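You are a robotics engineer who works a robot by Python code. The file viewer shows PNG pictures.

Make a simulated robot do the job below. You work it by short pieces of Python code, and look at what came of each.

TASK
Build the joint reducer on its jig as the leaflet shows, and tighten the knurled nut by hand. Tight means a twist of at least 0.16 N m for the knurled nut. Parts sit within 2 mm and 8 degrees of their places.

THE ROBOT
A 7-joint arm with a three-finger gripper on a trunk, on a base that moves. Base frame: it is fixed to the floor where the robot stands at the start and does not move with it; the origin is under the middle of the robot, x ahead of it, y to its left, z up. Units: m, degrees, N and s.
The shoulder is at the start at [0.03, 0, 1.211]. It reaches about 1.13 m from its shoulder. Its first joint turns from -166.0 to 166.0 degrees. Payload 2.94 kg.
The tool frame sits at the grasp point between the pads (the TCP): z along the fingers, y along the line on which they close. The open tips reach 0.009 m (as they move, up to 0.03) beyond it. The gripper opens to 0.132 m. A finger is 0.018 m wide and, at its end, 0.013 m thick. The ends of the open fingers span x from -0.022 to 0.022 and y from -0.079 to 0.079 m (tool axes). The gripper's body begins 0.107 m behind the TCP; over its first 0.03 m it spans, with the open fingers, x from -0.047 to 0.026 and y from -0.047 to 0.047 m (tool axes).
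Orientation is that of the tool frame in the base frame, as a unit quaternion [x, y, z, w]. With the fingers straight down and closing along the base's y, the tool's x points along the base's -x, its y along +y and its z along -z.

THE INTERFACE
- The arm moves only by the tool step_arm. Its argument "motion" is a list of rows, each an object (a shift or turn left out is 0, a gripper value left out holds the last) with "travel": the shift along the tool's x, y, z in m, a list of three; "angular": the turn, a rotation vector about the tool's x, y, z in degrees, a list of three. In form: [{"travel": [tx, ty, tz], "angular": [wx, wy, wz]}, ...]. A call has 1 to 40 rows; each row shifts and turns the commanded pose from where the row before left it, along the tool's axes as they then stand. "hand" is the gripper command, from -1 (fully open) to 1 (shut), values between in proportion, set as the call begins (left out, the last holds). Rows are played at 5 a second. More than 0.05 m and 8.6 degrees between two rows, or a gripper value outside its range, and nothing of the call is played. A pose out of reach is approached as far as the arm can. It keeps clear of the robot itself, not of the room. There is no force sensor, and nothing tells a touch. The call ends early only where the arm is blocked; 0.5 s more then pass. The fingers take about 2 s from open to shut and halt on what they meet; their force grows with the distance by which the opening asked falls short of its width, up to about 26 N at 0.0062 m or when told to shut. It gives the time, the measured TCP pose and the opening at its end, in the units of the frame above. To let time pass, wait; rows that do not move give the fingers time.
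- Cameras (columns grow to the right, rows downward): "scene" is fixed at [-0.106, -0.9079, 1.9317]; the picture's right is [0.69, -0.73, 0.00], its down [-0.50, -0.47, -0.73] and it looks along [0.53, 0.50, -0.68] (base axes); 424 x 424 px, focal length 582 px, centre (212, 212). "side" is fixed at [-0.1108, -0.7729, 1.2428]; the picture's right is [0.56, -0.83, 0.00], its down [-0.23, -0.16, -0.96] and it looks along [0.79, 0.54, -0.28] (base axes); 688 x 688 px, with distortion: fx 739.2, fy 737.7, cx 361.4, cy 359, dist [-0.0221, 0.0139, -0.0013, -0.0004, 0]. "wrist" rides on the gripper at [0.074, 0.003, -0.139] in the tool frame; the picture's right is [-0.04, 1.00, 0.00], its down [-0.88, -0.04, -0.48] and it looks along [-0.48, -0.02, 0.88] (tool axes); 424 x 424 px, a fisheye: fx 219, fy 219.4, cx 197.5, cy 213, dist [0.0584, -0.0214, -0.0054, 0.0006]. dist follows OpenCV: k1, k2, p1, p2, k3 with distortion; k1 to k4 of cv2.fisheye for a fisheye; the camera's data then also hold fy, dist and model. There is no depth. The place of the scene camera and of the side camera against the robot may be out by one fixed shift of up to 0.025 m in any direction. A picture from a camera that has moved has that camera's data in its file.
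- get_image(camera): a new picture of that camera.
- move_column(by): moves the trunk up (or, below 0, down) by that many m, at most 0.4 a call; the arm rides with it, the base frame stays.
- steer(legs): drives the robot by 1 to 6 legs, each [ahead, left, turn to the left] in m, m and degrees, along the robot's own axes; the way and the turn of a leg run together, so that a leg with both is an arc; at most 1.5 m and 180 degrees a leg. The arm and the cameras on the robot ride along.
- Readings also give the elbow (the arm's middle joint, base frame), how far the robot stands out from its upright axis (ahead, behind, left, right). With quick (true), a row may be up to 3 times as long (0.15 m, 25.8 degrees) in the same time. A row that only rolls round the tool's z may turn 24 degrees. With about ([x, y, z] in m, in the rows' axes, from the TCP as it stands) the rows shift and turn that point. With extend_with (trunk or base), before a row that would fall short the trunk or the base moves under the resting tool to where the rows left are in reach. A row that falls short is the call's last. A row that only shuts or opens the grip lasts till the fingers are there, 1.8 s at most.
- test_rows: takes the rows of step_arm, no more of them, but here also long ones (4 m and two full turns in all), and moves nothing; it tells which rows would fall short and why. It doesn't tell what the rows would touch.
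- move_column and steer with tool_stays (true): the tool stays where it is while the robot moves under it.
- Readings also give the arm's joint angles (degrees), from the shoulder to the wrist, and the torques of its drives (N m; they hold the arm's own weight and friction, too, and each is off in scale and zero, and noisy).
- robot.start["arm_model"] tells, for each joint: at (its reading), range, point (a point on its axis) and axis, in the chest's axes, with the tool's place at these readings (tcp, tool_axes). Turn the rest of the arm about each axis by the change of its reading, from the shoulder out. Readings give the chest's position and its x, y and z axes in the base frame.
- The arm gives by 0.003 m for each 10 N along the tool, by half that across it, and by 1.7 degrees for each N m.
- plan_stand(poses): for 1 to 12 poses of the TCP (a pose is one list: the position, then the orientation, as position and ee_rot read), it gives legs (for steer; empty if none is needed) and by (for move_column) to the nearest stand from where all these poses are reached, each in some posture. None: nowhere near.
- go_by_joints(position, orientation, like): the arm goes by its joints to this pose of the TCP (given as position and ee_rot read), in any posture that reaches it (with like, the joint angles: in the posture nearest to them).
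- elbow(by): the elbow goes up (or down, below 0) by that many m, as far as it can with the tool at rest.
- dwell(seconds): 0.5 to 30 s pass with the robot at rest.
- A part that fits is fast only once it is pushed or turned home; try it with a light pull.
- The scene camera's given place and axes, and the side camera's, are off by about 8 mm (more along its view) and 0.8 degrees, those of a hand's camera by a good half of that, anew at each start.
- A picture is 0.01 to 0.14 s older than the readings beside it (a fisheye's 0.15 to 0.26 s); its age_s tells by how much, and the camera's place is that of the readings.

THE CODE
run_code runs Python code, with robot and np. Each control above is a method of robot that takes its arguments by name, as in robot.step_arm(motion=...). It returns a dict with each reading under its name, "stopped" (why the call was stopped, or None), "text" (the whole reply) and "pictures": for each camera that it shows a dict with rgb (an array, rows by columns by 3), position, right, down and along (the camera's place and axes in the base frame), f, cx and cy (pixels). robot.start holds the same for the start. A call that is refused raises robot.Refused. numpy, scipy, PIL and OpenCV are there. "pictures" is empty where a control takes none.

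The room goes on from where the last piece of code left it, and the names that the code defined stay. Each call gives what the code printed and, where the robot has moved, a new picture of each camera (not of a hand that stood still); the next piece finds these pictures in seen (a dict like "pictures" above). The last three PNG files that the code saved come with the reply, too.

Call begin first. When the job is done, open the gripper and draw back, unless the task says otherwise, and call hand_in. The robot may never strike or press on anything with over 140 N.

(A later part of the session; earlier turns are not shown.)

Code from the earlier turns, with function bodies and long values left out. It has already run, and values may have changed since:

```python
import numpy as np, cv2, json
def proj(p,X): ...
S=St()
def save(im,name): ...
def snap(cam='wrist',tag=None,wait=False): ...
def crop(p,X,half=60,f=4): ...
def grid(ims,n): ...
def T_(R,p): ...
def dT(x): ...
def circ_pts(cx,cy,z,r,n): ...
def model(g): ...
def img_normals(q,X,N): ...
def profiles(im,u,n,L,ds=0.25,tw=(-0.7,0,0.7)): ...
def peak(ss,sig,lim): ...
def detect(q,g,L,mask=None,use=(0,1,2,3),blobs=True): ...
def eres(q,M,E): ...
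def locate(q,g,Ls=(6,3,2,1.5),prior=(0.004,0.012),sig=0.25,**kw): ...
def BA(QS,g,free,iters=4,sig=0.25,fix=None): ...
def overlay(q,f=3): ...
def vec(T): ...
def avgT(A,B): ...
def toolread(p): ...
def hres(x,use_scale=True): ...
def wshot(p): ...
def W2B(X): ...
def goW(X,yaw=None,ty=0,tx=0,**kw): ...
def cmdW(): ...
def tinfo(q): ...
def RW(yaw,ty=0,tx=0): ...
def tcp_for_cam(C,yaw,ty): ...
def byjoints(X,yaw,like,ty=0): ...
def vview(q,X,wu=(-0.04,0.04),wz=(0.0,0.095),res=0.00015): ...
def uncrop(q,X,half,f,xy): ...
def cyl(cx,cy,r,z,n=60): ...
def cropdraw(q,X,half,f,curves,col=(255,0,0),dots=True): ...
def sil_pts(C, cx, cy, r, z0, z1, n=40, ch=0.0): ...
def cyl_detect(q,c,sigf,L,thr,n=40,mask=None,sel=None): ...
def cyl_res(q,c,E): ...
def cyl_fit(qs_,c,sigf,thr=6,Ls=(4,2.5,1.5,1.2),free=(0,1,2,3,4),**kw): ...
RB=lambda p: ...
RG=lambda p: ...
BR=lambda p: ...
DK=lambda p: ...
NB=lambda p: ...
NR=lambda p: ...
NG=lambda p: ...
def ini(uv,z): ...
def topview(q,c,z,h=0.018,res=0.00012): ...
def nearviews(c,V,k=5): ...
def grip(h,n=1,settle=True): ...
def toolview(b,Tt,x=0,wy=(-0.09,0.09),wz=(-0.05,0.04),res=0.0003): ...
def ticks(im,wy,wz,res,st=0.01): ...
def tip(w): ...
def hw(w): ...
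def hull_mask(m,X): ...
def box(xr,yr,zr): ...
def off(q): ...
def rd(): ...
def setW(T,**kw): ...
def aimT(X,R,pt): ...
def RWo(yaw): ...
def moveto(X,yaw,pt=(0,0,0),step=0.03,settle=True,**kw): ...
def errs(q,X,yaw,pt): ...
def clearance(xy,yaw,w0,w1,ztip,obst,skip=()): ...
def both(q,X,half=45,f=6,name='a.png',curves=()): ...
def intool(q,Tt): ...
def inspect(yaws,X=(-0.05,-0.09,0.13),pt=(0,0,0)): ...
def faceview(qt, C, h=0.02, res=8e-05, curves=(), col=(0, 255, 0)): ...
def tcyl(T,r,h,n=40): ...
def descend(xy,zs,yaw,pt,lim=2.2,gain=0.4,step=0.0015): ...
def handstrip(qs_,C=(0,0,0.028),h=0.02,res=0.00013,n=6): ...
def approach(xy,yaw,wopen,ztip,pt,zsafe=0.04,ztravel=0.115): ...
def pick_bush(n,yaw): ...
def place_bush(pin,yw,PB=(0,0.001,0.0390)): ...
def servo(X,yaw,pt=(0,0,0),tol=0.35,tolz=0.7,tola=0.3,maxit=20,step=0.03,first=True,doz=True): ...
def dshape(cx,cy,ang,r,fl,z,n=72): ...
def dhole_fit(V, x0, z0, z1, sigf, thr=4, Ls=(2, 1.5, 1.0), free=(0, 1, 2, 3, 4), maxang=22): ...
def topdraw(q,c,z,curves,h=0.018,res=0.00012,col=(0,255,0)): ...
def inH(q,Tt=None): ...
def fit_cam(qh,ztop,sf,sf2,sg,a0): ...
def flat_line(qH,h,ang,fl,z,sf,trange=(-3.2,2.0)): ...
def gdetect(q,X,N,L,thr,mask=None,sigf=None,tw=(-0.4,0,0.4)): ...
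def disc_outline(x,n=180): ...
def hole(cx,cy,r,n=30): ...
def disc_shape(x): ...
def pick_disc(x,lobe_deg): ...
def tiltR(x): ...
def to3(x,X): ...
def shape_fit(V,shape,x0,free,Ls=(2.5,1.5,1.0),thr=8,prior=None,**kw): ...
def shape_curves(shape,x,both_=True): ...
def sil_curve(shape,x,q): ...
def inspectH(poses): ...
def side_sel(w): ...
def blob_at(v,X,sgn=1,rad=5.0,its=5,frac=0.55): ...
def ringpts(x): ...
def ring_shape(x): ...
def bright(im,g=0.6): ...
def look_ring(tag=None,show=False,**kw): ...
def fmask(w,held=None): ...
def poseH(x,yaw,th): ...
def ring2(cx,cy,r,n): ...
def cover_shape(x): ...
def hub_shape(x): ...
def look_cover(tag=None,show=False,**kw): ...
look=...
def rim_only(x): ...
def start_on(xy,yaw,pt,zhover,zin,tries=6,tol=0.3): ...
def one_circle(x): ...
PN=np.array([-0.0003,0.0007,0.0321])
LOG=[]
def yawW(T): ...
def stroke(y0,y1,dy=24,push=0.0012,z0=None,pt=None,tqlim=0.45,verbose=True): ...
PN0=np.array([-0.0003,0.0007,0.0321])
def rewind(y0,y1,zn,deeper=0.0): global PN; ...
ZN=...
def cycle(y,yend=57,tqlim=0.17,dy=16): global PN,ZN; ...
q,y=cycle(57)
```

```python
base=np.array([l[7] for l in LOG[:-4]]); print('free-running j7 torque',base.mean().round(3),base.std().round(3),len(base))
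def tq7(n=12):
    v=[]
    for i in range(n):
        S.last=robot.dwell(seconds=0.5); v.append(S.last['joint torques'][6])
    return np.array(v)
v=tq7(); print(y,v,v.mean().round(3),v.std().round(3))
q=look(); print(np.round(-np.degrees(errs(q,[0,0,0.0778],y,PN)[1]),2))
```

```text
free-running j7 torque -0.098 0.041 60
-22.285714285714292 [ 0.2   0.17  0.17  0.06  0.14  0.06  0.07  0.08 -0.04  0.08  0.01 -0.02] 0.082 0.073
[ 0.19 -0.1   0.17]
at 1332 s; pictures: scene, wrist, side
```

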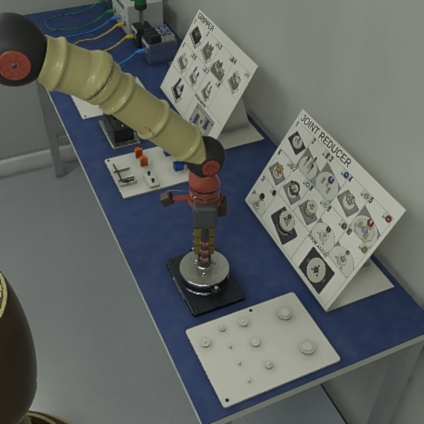

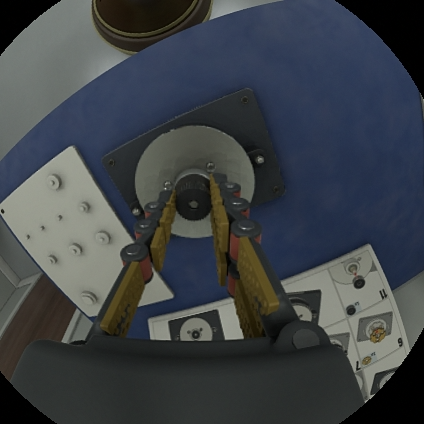

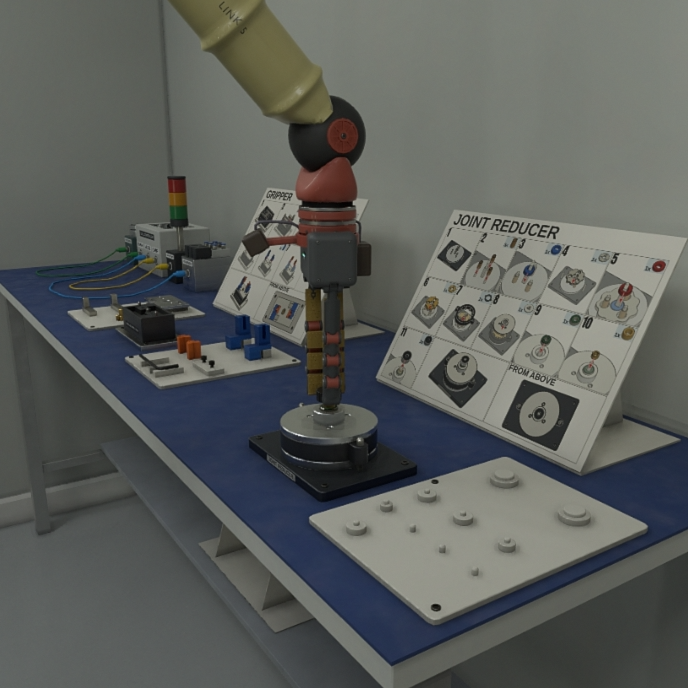

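```python
TL=[]
def tighten(y,n,dy=6,lim=0.42,z=0.0775):
    for k in range(n):
        y-=dy
        r0=moveto([0,0,z],y,PN,step=0.002,settle=False); v=[S.last['joint torques'][6]]
        v+=list(tq7(2)); q=look(); e,a=errs(q,[0,0,z],y,PN); zz=(q['tool']@np.r_[PN,1])[2]
        t=np.mean(v)+0.11; TL.append((y,t,q['id'],q))
        print('yaw %.1f tq'%y,np.round(v,2),'net %.2f'%t,'z %.2f'%(zz*1000),'lat',np.round(-e[:2]*1000,2),'deg',np.round(-np.degrees(a),2),'w',q['w'])
        if t>lim: break
    return q,y
q,y=tighten(y,4)
save(grid([bright(crop(t[3],[0,0,0.085],26,9)) for t in TL[-4:]],2),'a.png')
```

```text
yaw -28.3 tq [0.08 0.19 0.19] net 0.26 z 78.04 lat [-0.26 -0.02] deg [ 0.35 -0.09  0.17] w 0.0289
yaw -34.3 tq [0.01 0.23 0.23] net 0.27 z 78.01 lat [-0.54  0.15] deg [ 0.54 -0.07  0.21] w 0.0289
yaw -40.3 tq [0.07 0.17 0.17] net 0.25 z 78.13 lat [-0.23  0.32] deg [ 0.46 -0.03  0.22] w 0.0289
yaw -46.3 tq [0.12 0.28 0.22] net 0.32 z 78.36 lat [-0.07  0.47] deg [ 0.42 -0.02  0.3 ] w 0.0289
at 1338 s; pictures: scene, wrist, side, a.png
```

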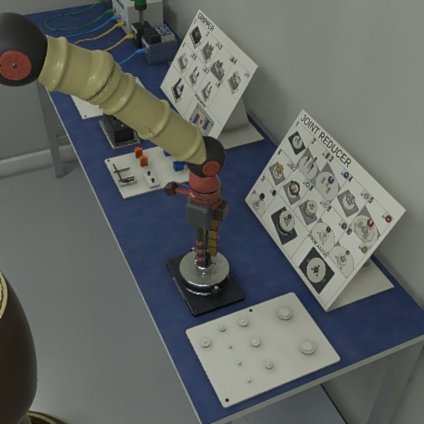

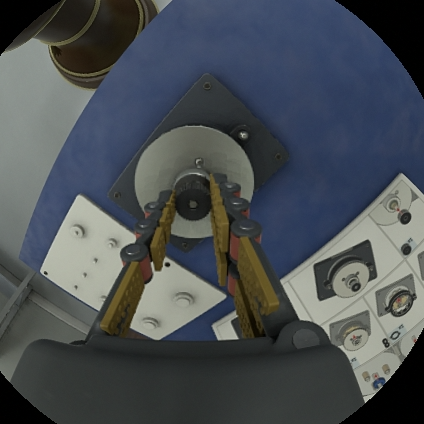

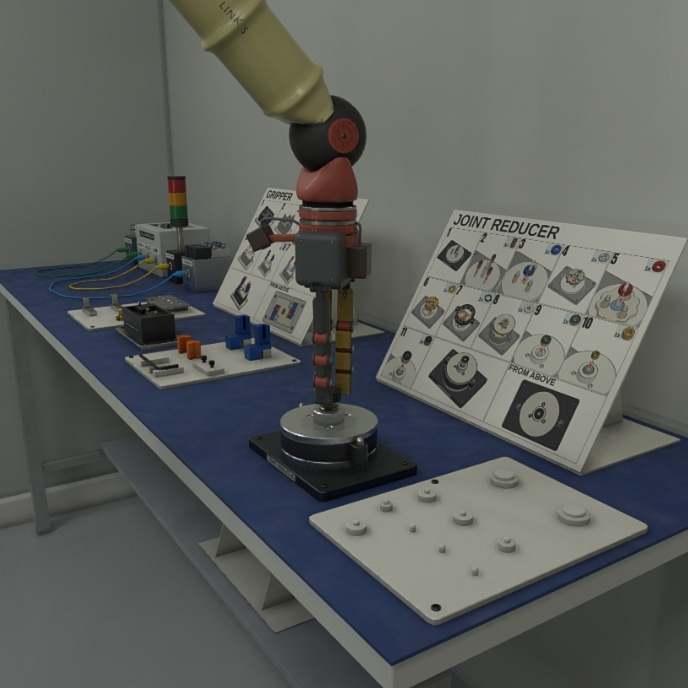

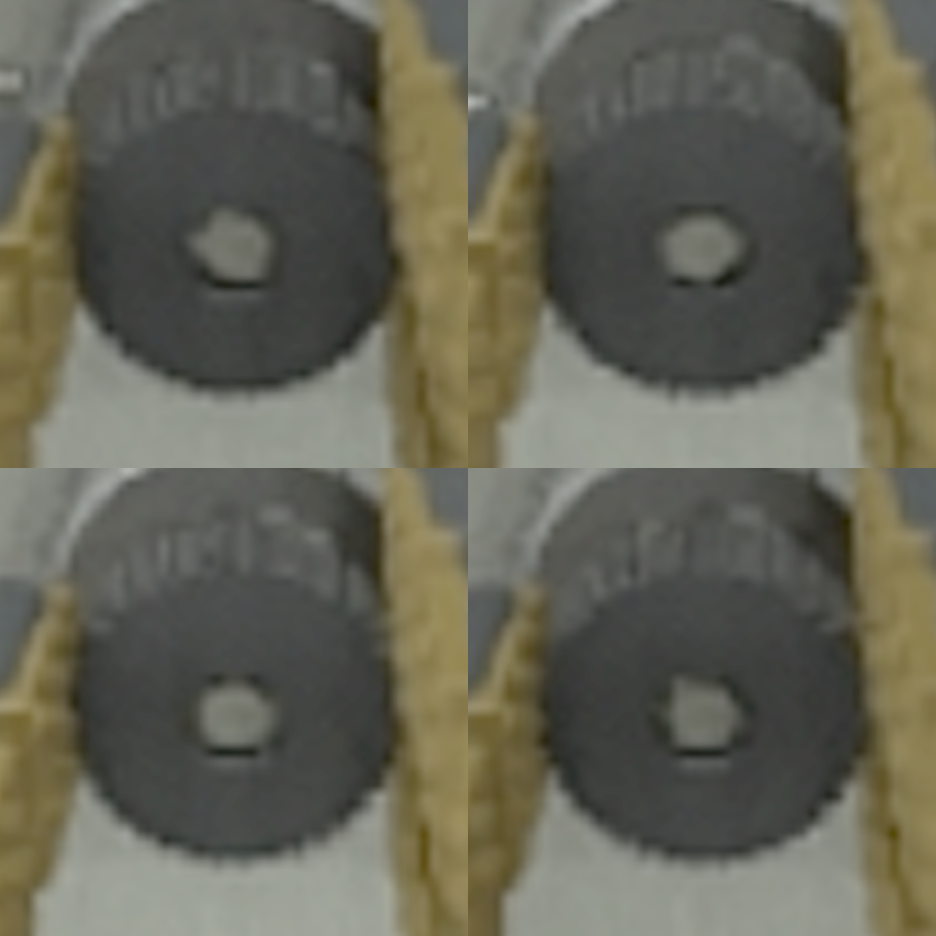

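```python
ZN=0.0778
q=rewind(y,66,ZN,deeper=0.003); PN[:2]=[-0.0004,0.0006]
v0=tq7(8); print('gripped, no twist',v0,v0.mean().round(3))
SB=[wshot(snap('side'))]; y=66; T0=[]
for k in range(8):
    y-=2.5
    moveto([0,0,ZN],y,PN,step=0.002,settle=False); v=[S.last['joint torques'][6]]+list(tq7(2))
    q=look(); e,a=errs(q,[0,0,ZN],y,PN); SB.append(wshot(snap('side')))
    print('yaw %.1f tq'%y,np.round(v,2),'lat',np.round(-e*1000,2),'deg',np.round(-np.degrees(a),2),'w',q['w'],'j7',S.last['joint angles'][6])
    if np.mean(v[1:])>0.4: break
def knurl(b,z0=0.080,z1=0.0885,r=0.0148):
    c=b['position']; a0=np.arctan2(c[1],c[0]); A=a0+np.radians(np.arange(-50,50.1,0.25)); Z=np.linspace(z0,z1,20)
    P=np.array([[r*np.cos(a),r*np.sin(a),z] for z in Z for a in A]); uv=proj(b,P).astype(np.float32)
    g=b['rgb'].astype(np.float32).mean(2)
    return cv2.remap(g,uv[:,0].reshape(len(Z),-1),uv[:,1].reshape(len(Z),-1),cv2.INTER_CUBIC)
from scipy.ndimage import gaussian_filter1d as gf
K=[knurl(b).mean(0) for b in SB]; K=[k-gf(k,20) for k in K]
im=np.vstack([np.tile(np.clip(128+k*25,0,255),(30,1)) for k in K]); save(cv2.resize(im,None,fx=2,fy=2,interpolation=cv2.INTER_NEAREST),'a.png')
save(bright(crop(SB[-1],[0,0,0.08],30,12)),'b.png')
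```

```text
servo it 10 err mm [-0.18 -0.33 -0.29] deg [-0.39  0.05  0.17] bias [ 6.3 -0.9  1. ] rms 0.10 n 136 w 0.046
regrip w 0.029 PN [-0.44  0.69 29.1 ] tq [2.94, -22.13, -17.66, -12.66, 0.16, -0.01, -0.13]
gripped, no twist [-0.12 -0.14 -0.05 -0.08 -0.09 -0.13 -0.12 -0.12] -0.106
yaw 63.5 tq [0.21 0.24 0.13] lat [ 0.23  0.12 -0.06] deg [-0.17  0.11  0.38] w 0.029 j7 -69.5
yaw 61.0 tq [0.14 0.2  0.17] lat [ 0.08 -0.25 -0.07] deg [-0.04  0.12  0.31] w 0.029 j7 -67.2
yaw 58.5 tq [0.06 0.18 0.14] lat [-0.17 -0.43 -0.21] deg [0.08 0.16 0.19] w 0.029 j7 -64.8
yaw 56.0 tq [0.19 0.2  0.18] lat [-0.12 -0.4  -0.21] deg [-0.06 -0.04  0.28] w 0.029 j7 -62.1
yaw 53.5 tq [0.08 0.13 0.18] lat [-0.08 -0.44 -0.08] deg [0.   0.17 0.17] w 0.029 j7 -59.5
yaw 51.0 tq [0.01 0.23 0.23] lat [-0.49 -0.63 -0.18] deg [-0.19  0.18  0.1 ] w 0.029 j7 -56.7
yaw 48.5 tq [0.19 0.2  0.19] lat [-0.34 -0.27 -0.12] deg [-0.01  0.19  0.33] w 0.029 j7 -54.7
yaw 46.0 tq [-0.03  0.14  0.14] lat [-0.34 -0.05  0.09] deg [-0.23  0.16  0.15] w 0.029 j7 -51.7
at 1372 s; pictures: scene, wrist, side, a.png, b.png
```

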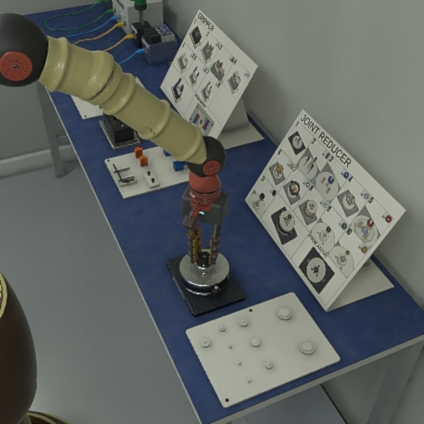

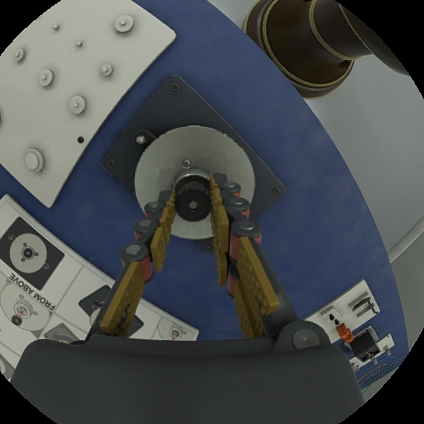

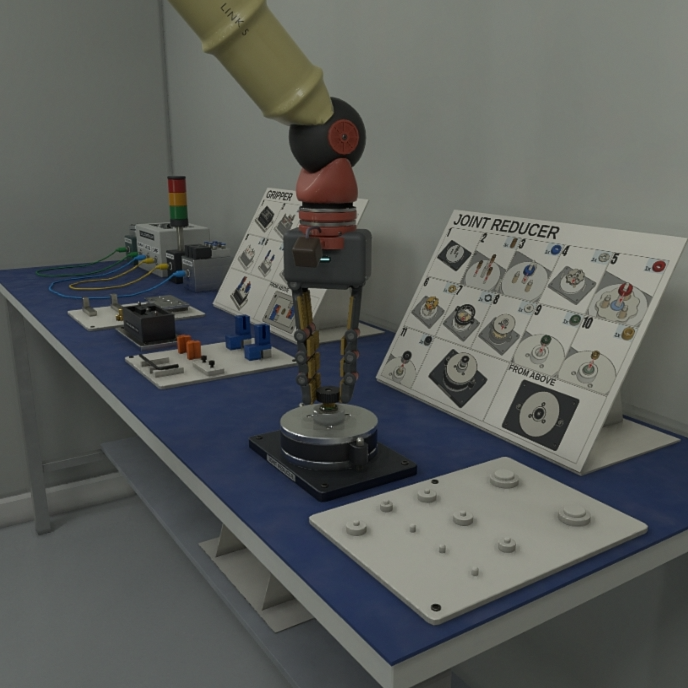

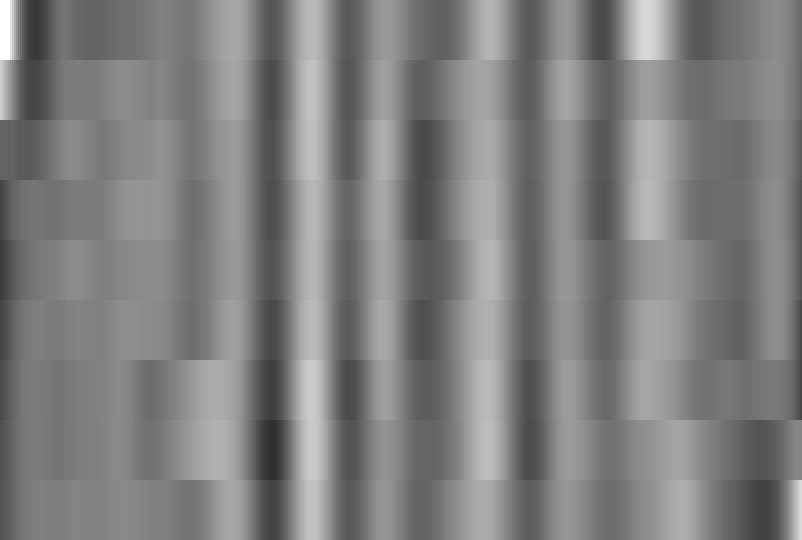

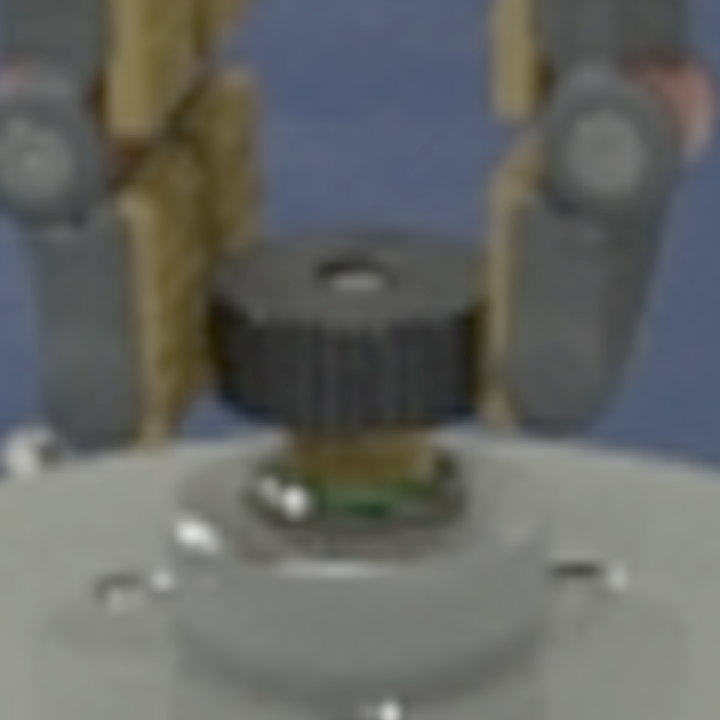

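```python
print(grip(1.0))
RES=[]
for k in range(4):
    y-=5
    moveto([0,0,ZN],y,PN,step=0.002,settle=False); row=[]
    for dt in [0,0.5,0.5,0.5,1,1,2,3,5,5]:
        if dt: S.last=robot.dwell(seconds=dt)
        q=look(); e,a=errs(q,[0,0,ZN],y,PN)
        row.append((S.last['time'],S.last['joint torques'][6],-np.degrees(a[2]),S.last['joint angles'][6]))
    row=np.array(row); row[:,0]-=row[0,0]; RES.append(row)
    print('yaw',y); print(np.round(row.T,2))
SB.append(wshot(snap('side')))
K=[knurl(b).mean(0) for b in SB]; K=[k-gf(k,20) for k in K]
im=np.vstack([np.tile(np.clip(128+k*25,0,255),(30,1)) for k in K]); save(cv2.resize(im,None,fx=2,fy=2,interpolation=cv2.INTER_NEAREST),'a.png')
```

```text
0.029
yaw 41.0
[[  0.     0.5    1.     1.5    2.5    3.5    5.5    8.5   13.5   18.5 ]
 [  0.24   0.12   0.27   0.12   0.12   0.18   0.16   0.14   0.13   0.08]
 [  0.35   0.19   0.2    0.19   0.17   0.13   0.09   0.06   0.05   0.03]
 [-47.1  -47.1  -47.1  -47.2  -47.1  -47.1  -47.1  -47.1  -47.   -47.  ]]
yaw 36.0
[[  0.     0.5    1.     1.5    2.5    3.5    5.5    8.5   13.5   18.5 ]
 [  0.1    0.04   0.03   0.06   0.05   0.07  -0.01  -0.09  -0.07  -0.04]
 [  1.8    0.04   0.04   0.02  -0.    -0.03  -0.09  -0.16  -0.17  -0.19]
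 [-41.9  -41.8  -41.9  -41.8  -41.8  -41.9  -41.9  -41.8  -41.8  -41.7 ]]
yaw 31.0
[[  0.     0.5    1.     1.5    2.5    3.5    5.5    8.5   13.5   18.5 ]
 [  0.11   0.08   0.07   0.07   0.05   0.06   0.04  -0.06   0.    -0.12]
 [  0.53   0.19   0.18   0.17   0.16   0.15   0.11   0.07   0.05  -0.03]
 [-37.   -36.9  -36.9  -36.9  -36.9  -36.9  -36.8  -36.8  -36.6  -36.4 ]]
yaw 26.0
[[  0.     0.5    1.     1.5    2.5    3.5    5.5    8.5   13.5   18.5 ]
 [  0.1    0.22   0.06   0.19   0.09   0.13   0.03   0.04  -0.06  -0.14]
 [  3.22   0.4    0.37   0.35   0.34   0.32   0.28   0.19   0.12   0.06]
 [-31.8  -31.7  -31.7  -31.7  -31.7  -31.7  -31.7  -31.8  -31.8  -31.8 ]]
at 1450 s; pictures: scene, wrist, side, a.png
```

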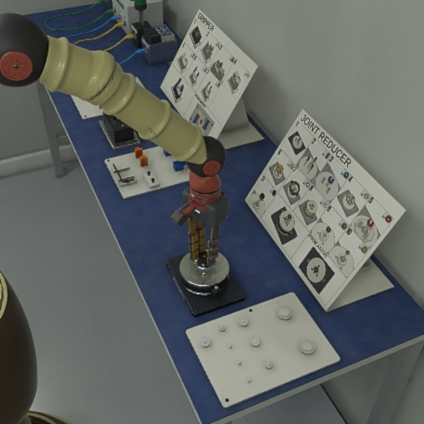

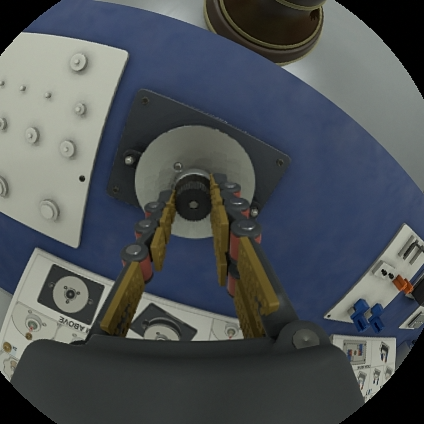

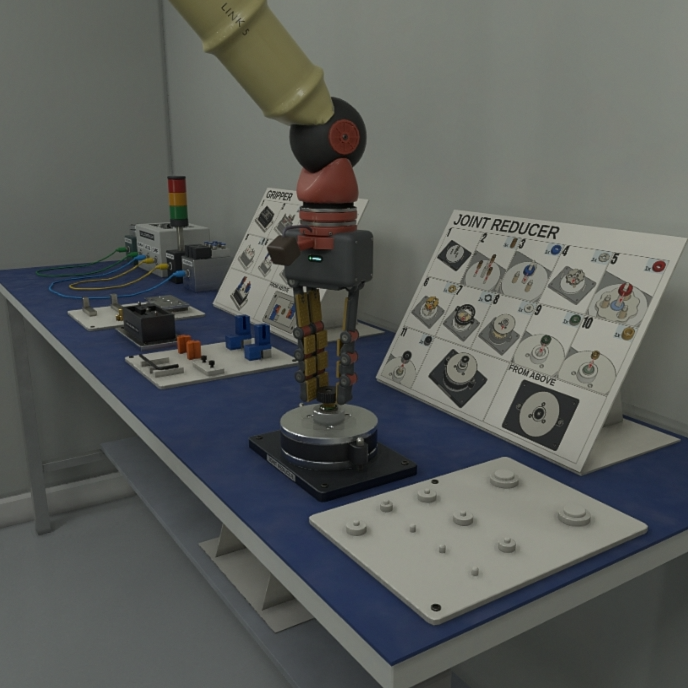

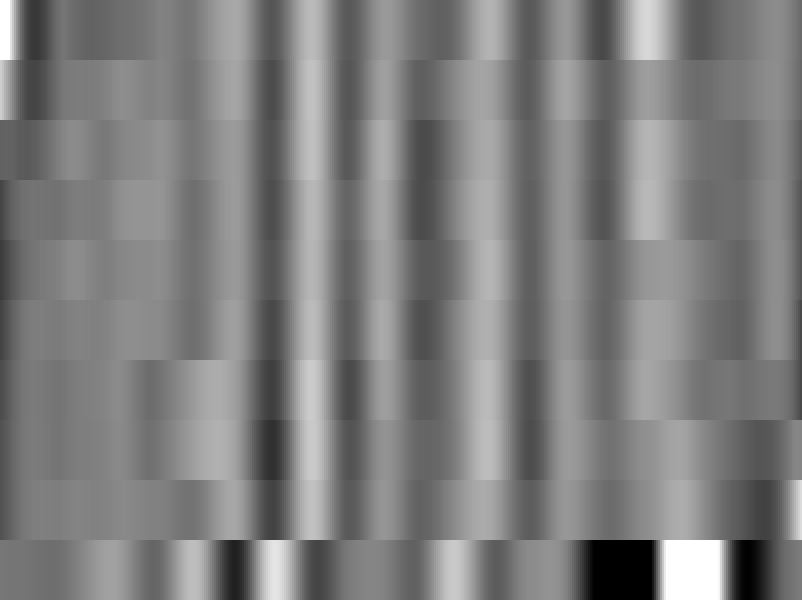

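```python
def kshow(SB,name='a.png'):
    K=[knurl(b).mean(0) for b in SB]; K=[k-gf(k,20) for k in K]
    im=np.vstack([np.tile(np.clip(128+k*25,0,255),(16,1)) for k in K]); save(cv2.resize(im,None,fx=2,fy=2,interpolation=cv2.INTER_NEAREST),name)
def fresh(y,ystart=64,n=5,dy=2.5,deeper=0.003):
    global PN
    grip(hw(0.046)); pt=PN0-[0,0,deeper]
    moveto([0,0,ZN],ystart,pt); q=servo([0,0,ZN],ystart,pt,tol=0.5,tolz=0.7,tola=0.4,step=0.002,first=False)
    w=grip(1.0); q=look(); PN=(np.linalg.inv(q['tool'])@[0,0,ZN,1])[:3]; PN[:2]=[-0.0004,0.0006]
    print('w',w,'rest',tq7(3)); SB.append(wshot(snap('side'))); y=ystart
    for k in range(n):
        y-=dy
        moveto([0,0,ZN],y,PN,step=0.002,settle=False); v=[S.last['joint torques'][6]]+list(tq7(3))
        q=look(); e,a=errs(q,[0,0,ZN],y,PN); SB.append(wshot(snap('side')))
        print('yaw %.1f tq'%y,np.round(v,2),'net %.2f'%(np.mean(v[1:])+0.105),'lat',np.round(-e*1000,2),'deg',np.round(-np.degrees(a),2),'w',q['w'])
    return y
SB1=SB; SB=[SB1[0],SB1[-2]]
y=fresh(y); y=fresh(y); kshow(SB)
```

```text
servo it 5 err mm [-0.29 -0.3   0.1 ] deg [-0.21  0.04  0.07] bias [ 5.8 -0.2  0.4] rms 0.09 n 136 w 0.0457
w 0.0288 rest [-0.08 -0.12 -0.12]
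yaw 61.5 tq [0.18 0.2  0.18 0.18] net 0.29 lat [ 0.02  0.15 -0.12] deg [-0.12  0.44  0.71] w 0.0288
yaw 59.0 tq [0.2  0.21 0.21 0.13] net 0.29 lat [ 0.22  0.16 -0.08] deg [-0.25  0.06  0.53] w 0.0288
yaw 56.5 tq [0.09 0.12 0.23 0.21] net 0.29 lat [ 0.28  0.08 -0.11] deg [-0.29 -0.01  0.39] w 0.0288
yaw 54.0 tq [0.22 0.15 0.12 0.15] net 0.24 lat [ 0.09 -0.12 -0.13] deg [-0.28 -0.08  0.76] w 0.0288
yaw 51.5 tq [0.2  0.17 0.1  0.17] net 0.25 lat [-0.1 -0.4 -0.1] deg [-0.27 -0.08  0.55] w 0.0288
servo it 1 err mm [-0.08  0.05 -0.4 ] deg [0.3  0.01 0.25] bias [ 6.2 -0.2  0.6] rms 0.10 n 135 w 0.0462
w 0.0288 rest [-0.1  -0.08 -0.11]
yaw 61.5 tq [0.21 0.23 0.14 0.26] net 0.32 lat [ 0.24  0.22 -0.18] deg [ 0.17 -0.2   0.42] w 0.0288
yaw 59.0 tq [0.12 0.24 0.25 0.19] net 0.33 lat [ 0.27  0.27 -0.26] deg [ 0.08 -0.23  0.4 ] w 0.0288
yaw 56.5 tq [0.07 0.25 0.19 0.18] net 0.31 lat [ 0.33  0.19 -0.28] deg [ 0.03 -0.25  0.3 ] w 0.0288
yaw 54.0 tq [0.12 0.14 0.14 0.13] net 0.24 lat [ 0.24 -0.07 -0.38] deg [-0.02 -0.24  0.25] w 0.0288
yaw 51.5 tq [0.22 0.19 0.23 0.18] net 0.31 lat [ 0.12 -0.12 -0.45] deg [-0.09 -0.14  0.63] w 0.0288
at 1490 s; pictures: scene, wrist, side, a.png
```

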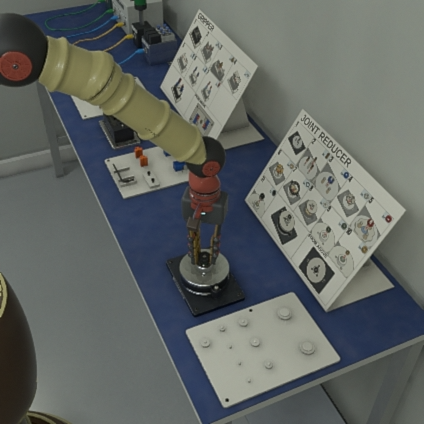

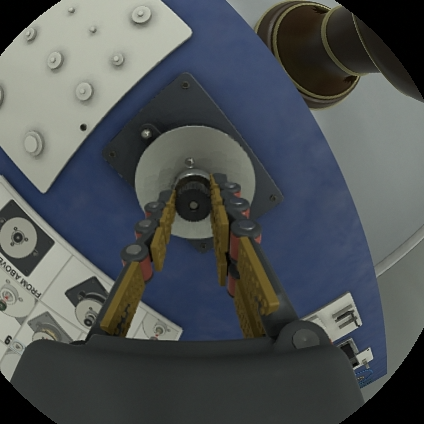

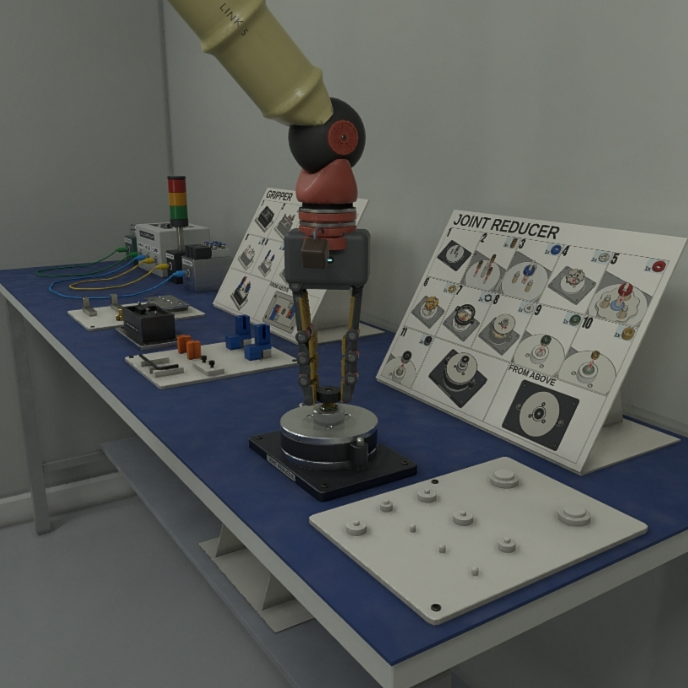

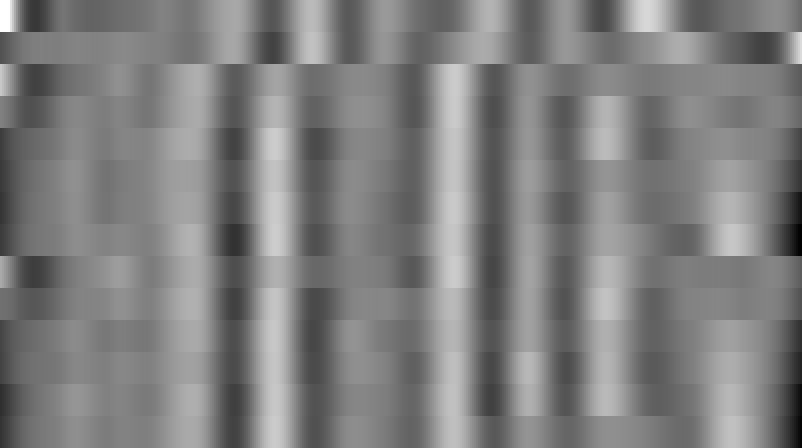

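```python
grip(hw(0.055)); S.held=None
pt=PN0
moveto([0,0,0.10],y,pt,step=0.01); moveto([0,0,0.15],y,pt)
grip(hw(0.09))
SB.append(wshot(snap('side'))); kshow(SB[-4:],'c.png')
b=SB[-1]
q=look(show=True)
cv=[cyl(0,0,0.01475,0.0778,40),cyl(0,0,0.01475,0.0898,40)]
save(np.hstack([bright(crop(b,[0,0,0.05],70,5),0.75),bright(crop(q,[0,0,0.05],70,5),0.75)]),'a.png')
save(np.hstack([bright(crop(b,[0,0,0.078],28,12)),bright(cropdraw(b,[0,0,0.078],28,12,cv))]),'b.png')
```

```text
tool mm [  1.95   0.74 183.59] -cmd [-4.77  1.68  0.87] rot [-0.23 -0.18 -0.55] rms 0.09 n 192 w 0.0901
at 1496 s; pictures: scene, wrist, side, c.png, a.png, b.png
```

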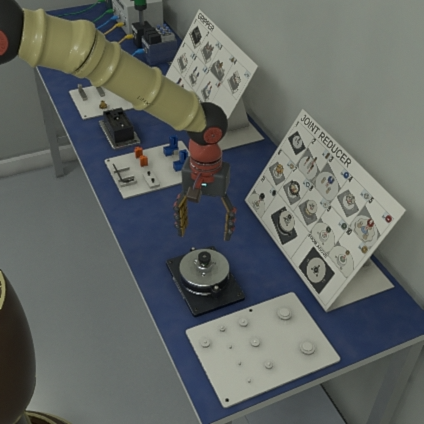

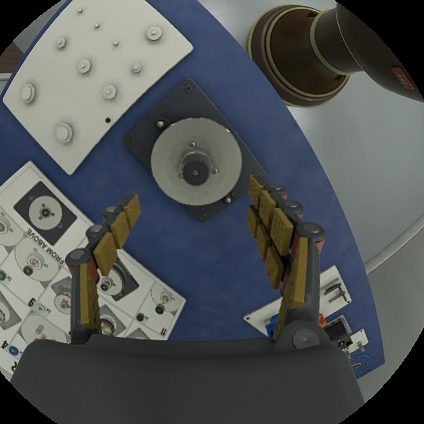

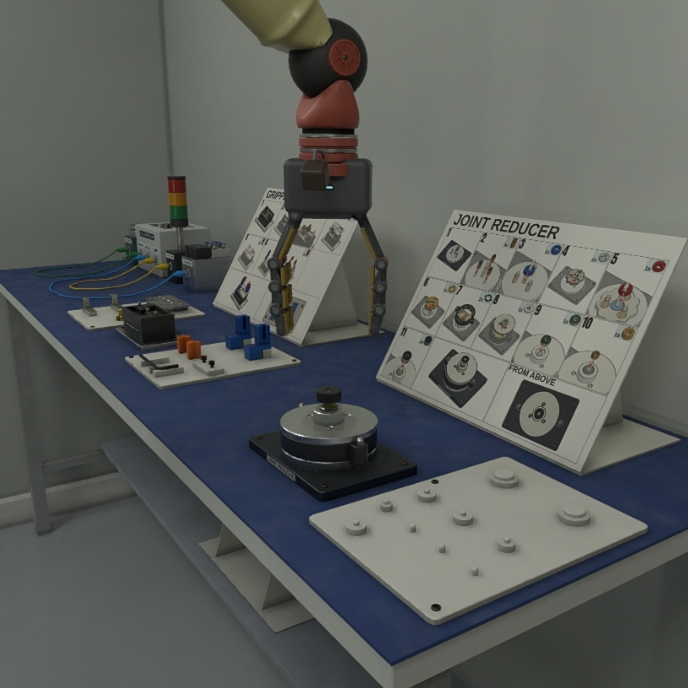

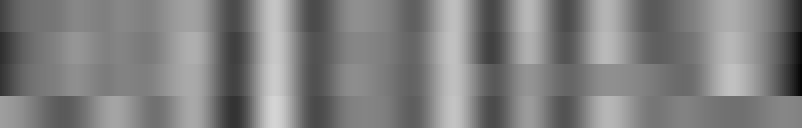

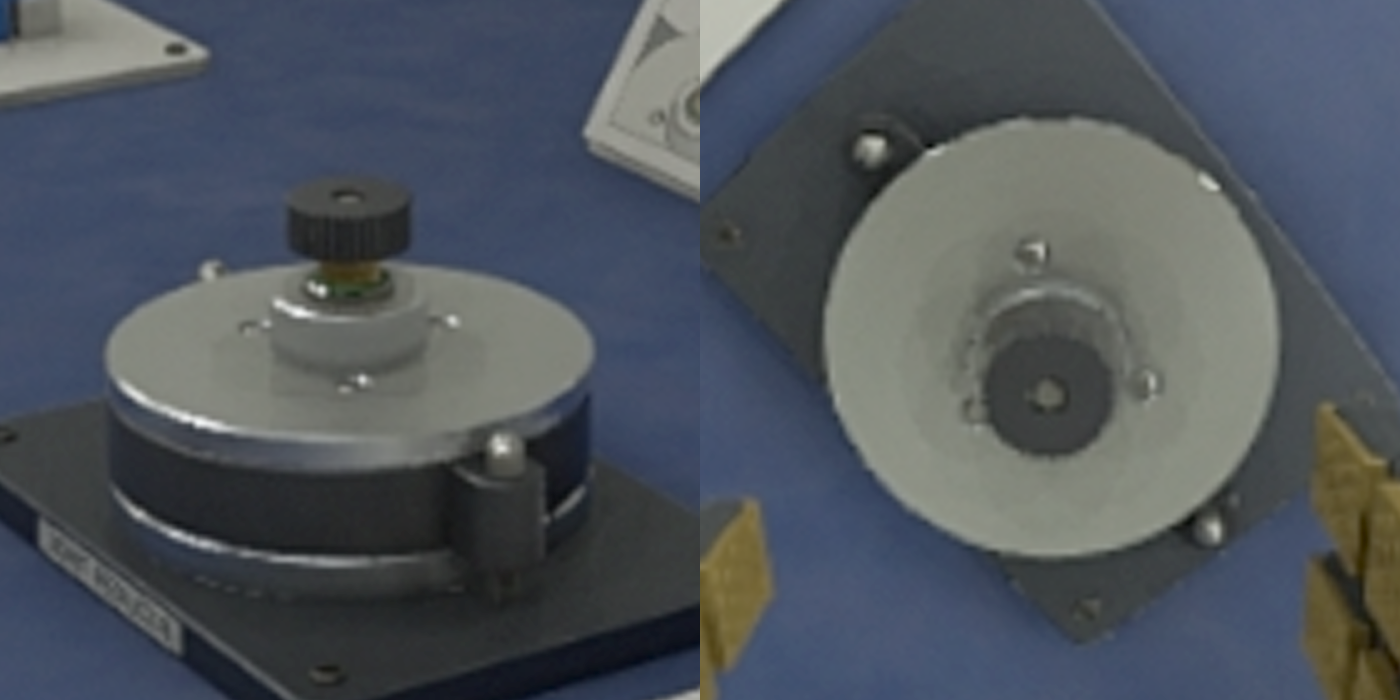

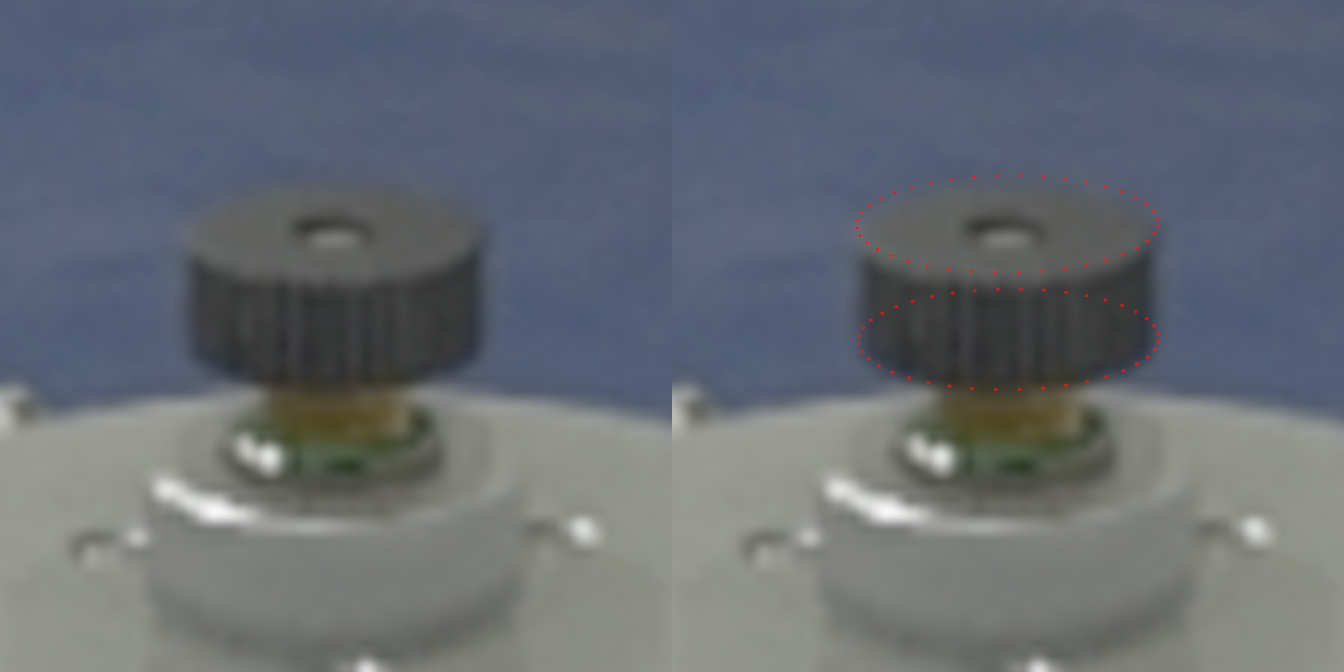

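```python
grip(-1.0)
moveto([0,0,0.22],y,PN0)
moveto([-0.13,0,0.27],0,PN0)
s1=snap('side'); c1=snap('scene'); P0=robot.start['pictures']
save(np.hstack([P0['side']['rgb'],s1['rgb']]),'a.png')
save(cv2.resize(np.hstack([P0['scene']['rgb'],c1['rgb']]),None,fx=1.7,fy=1.7,interpolation=cv2.INTER_CUBIC),'b.png')
SB.append(wshot(s1)); kshow(SB[-4:],'c.png')
print(S.last['position'],S.last['grip_width'])
```

```text
[0.4363, -0.2159, 1.1643] 0.1318
at 1502 s; pictures: scene, wrist, side, a.png, b.png, c.png
```

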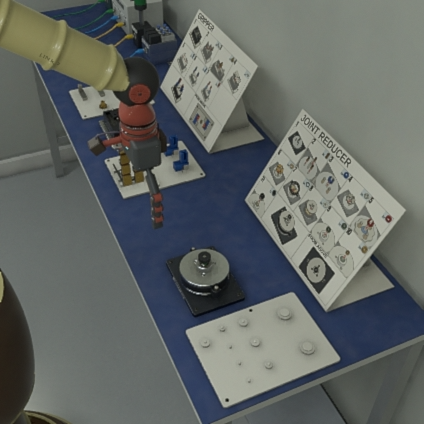

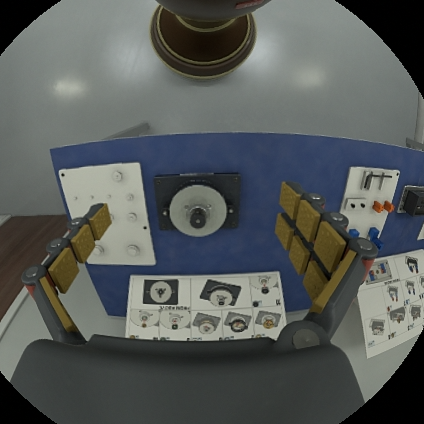

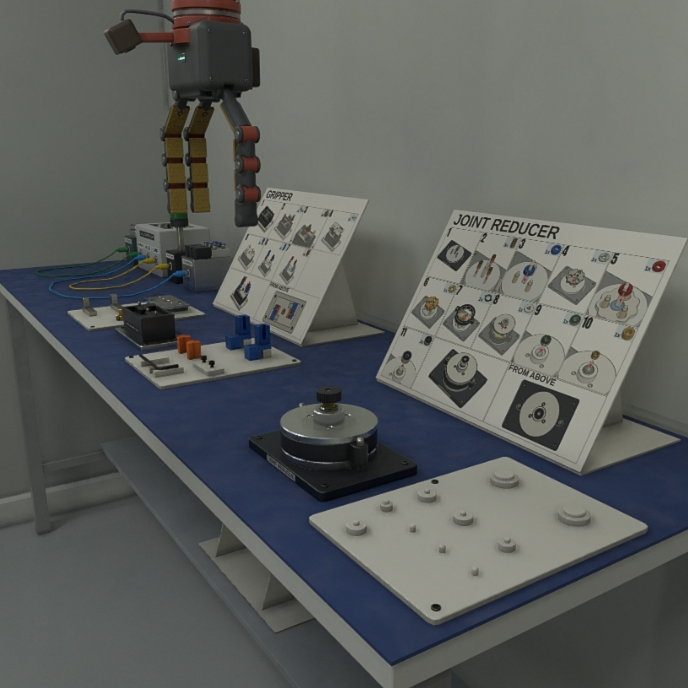

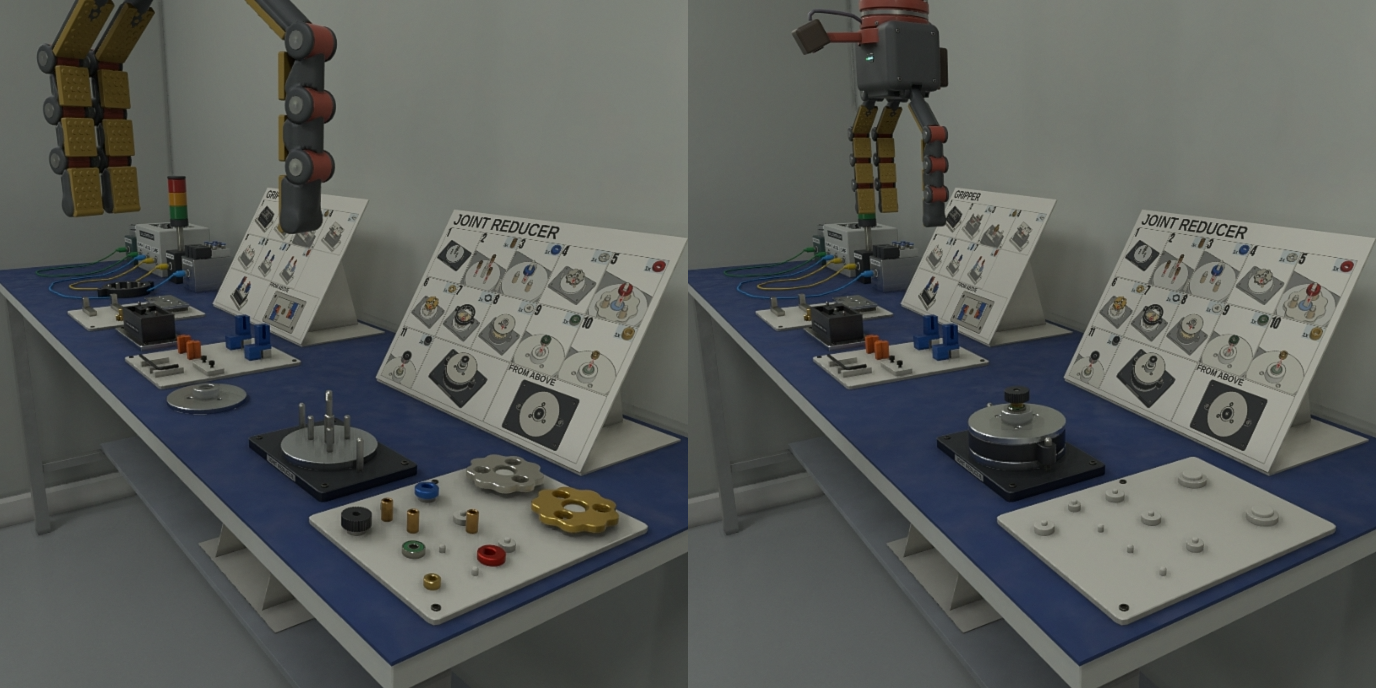

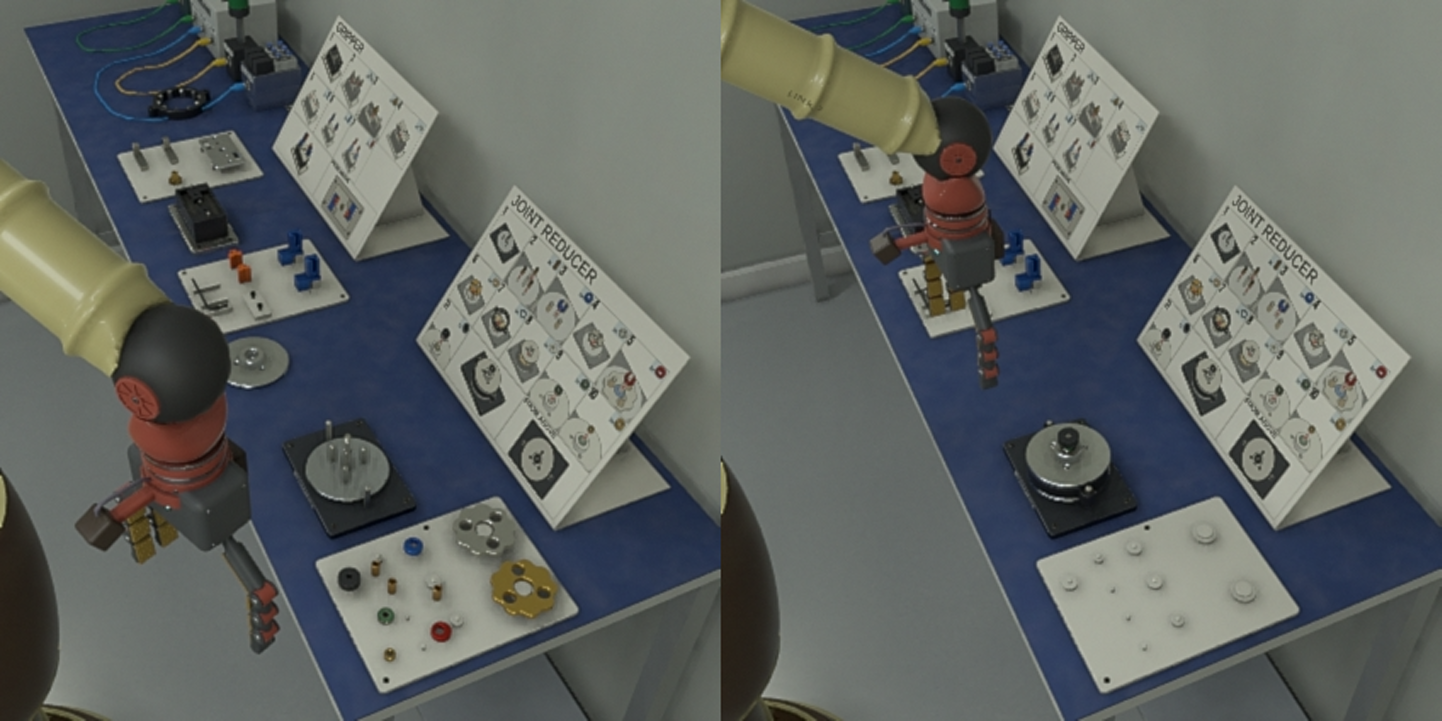

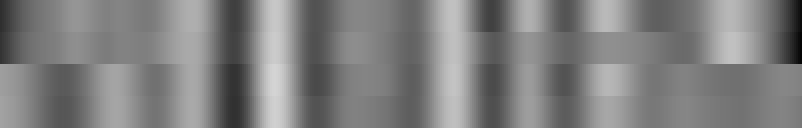

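Request:
hand_in()

```text
Handed in.
```

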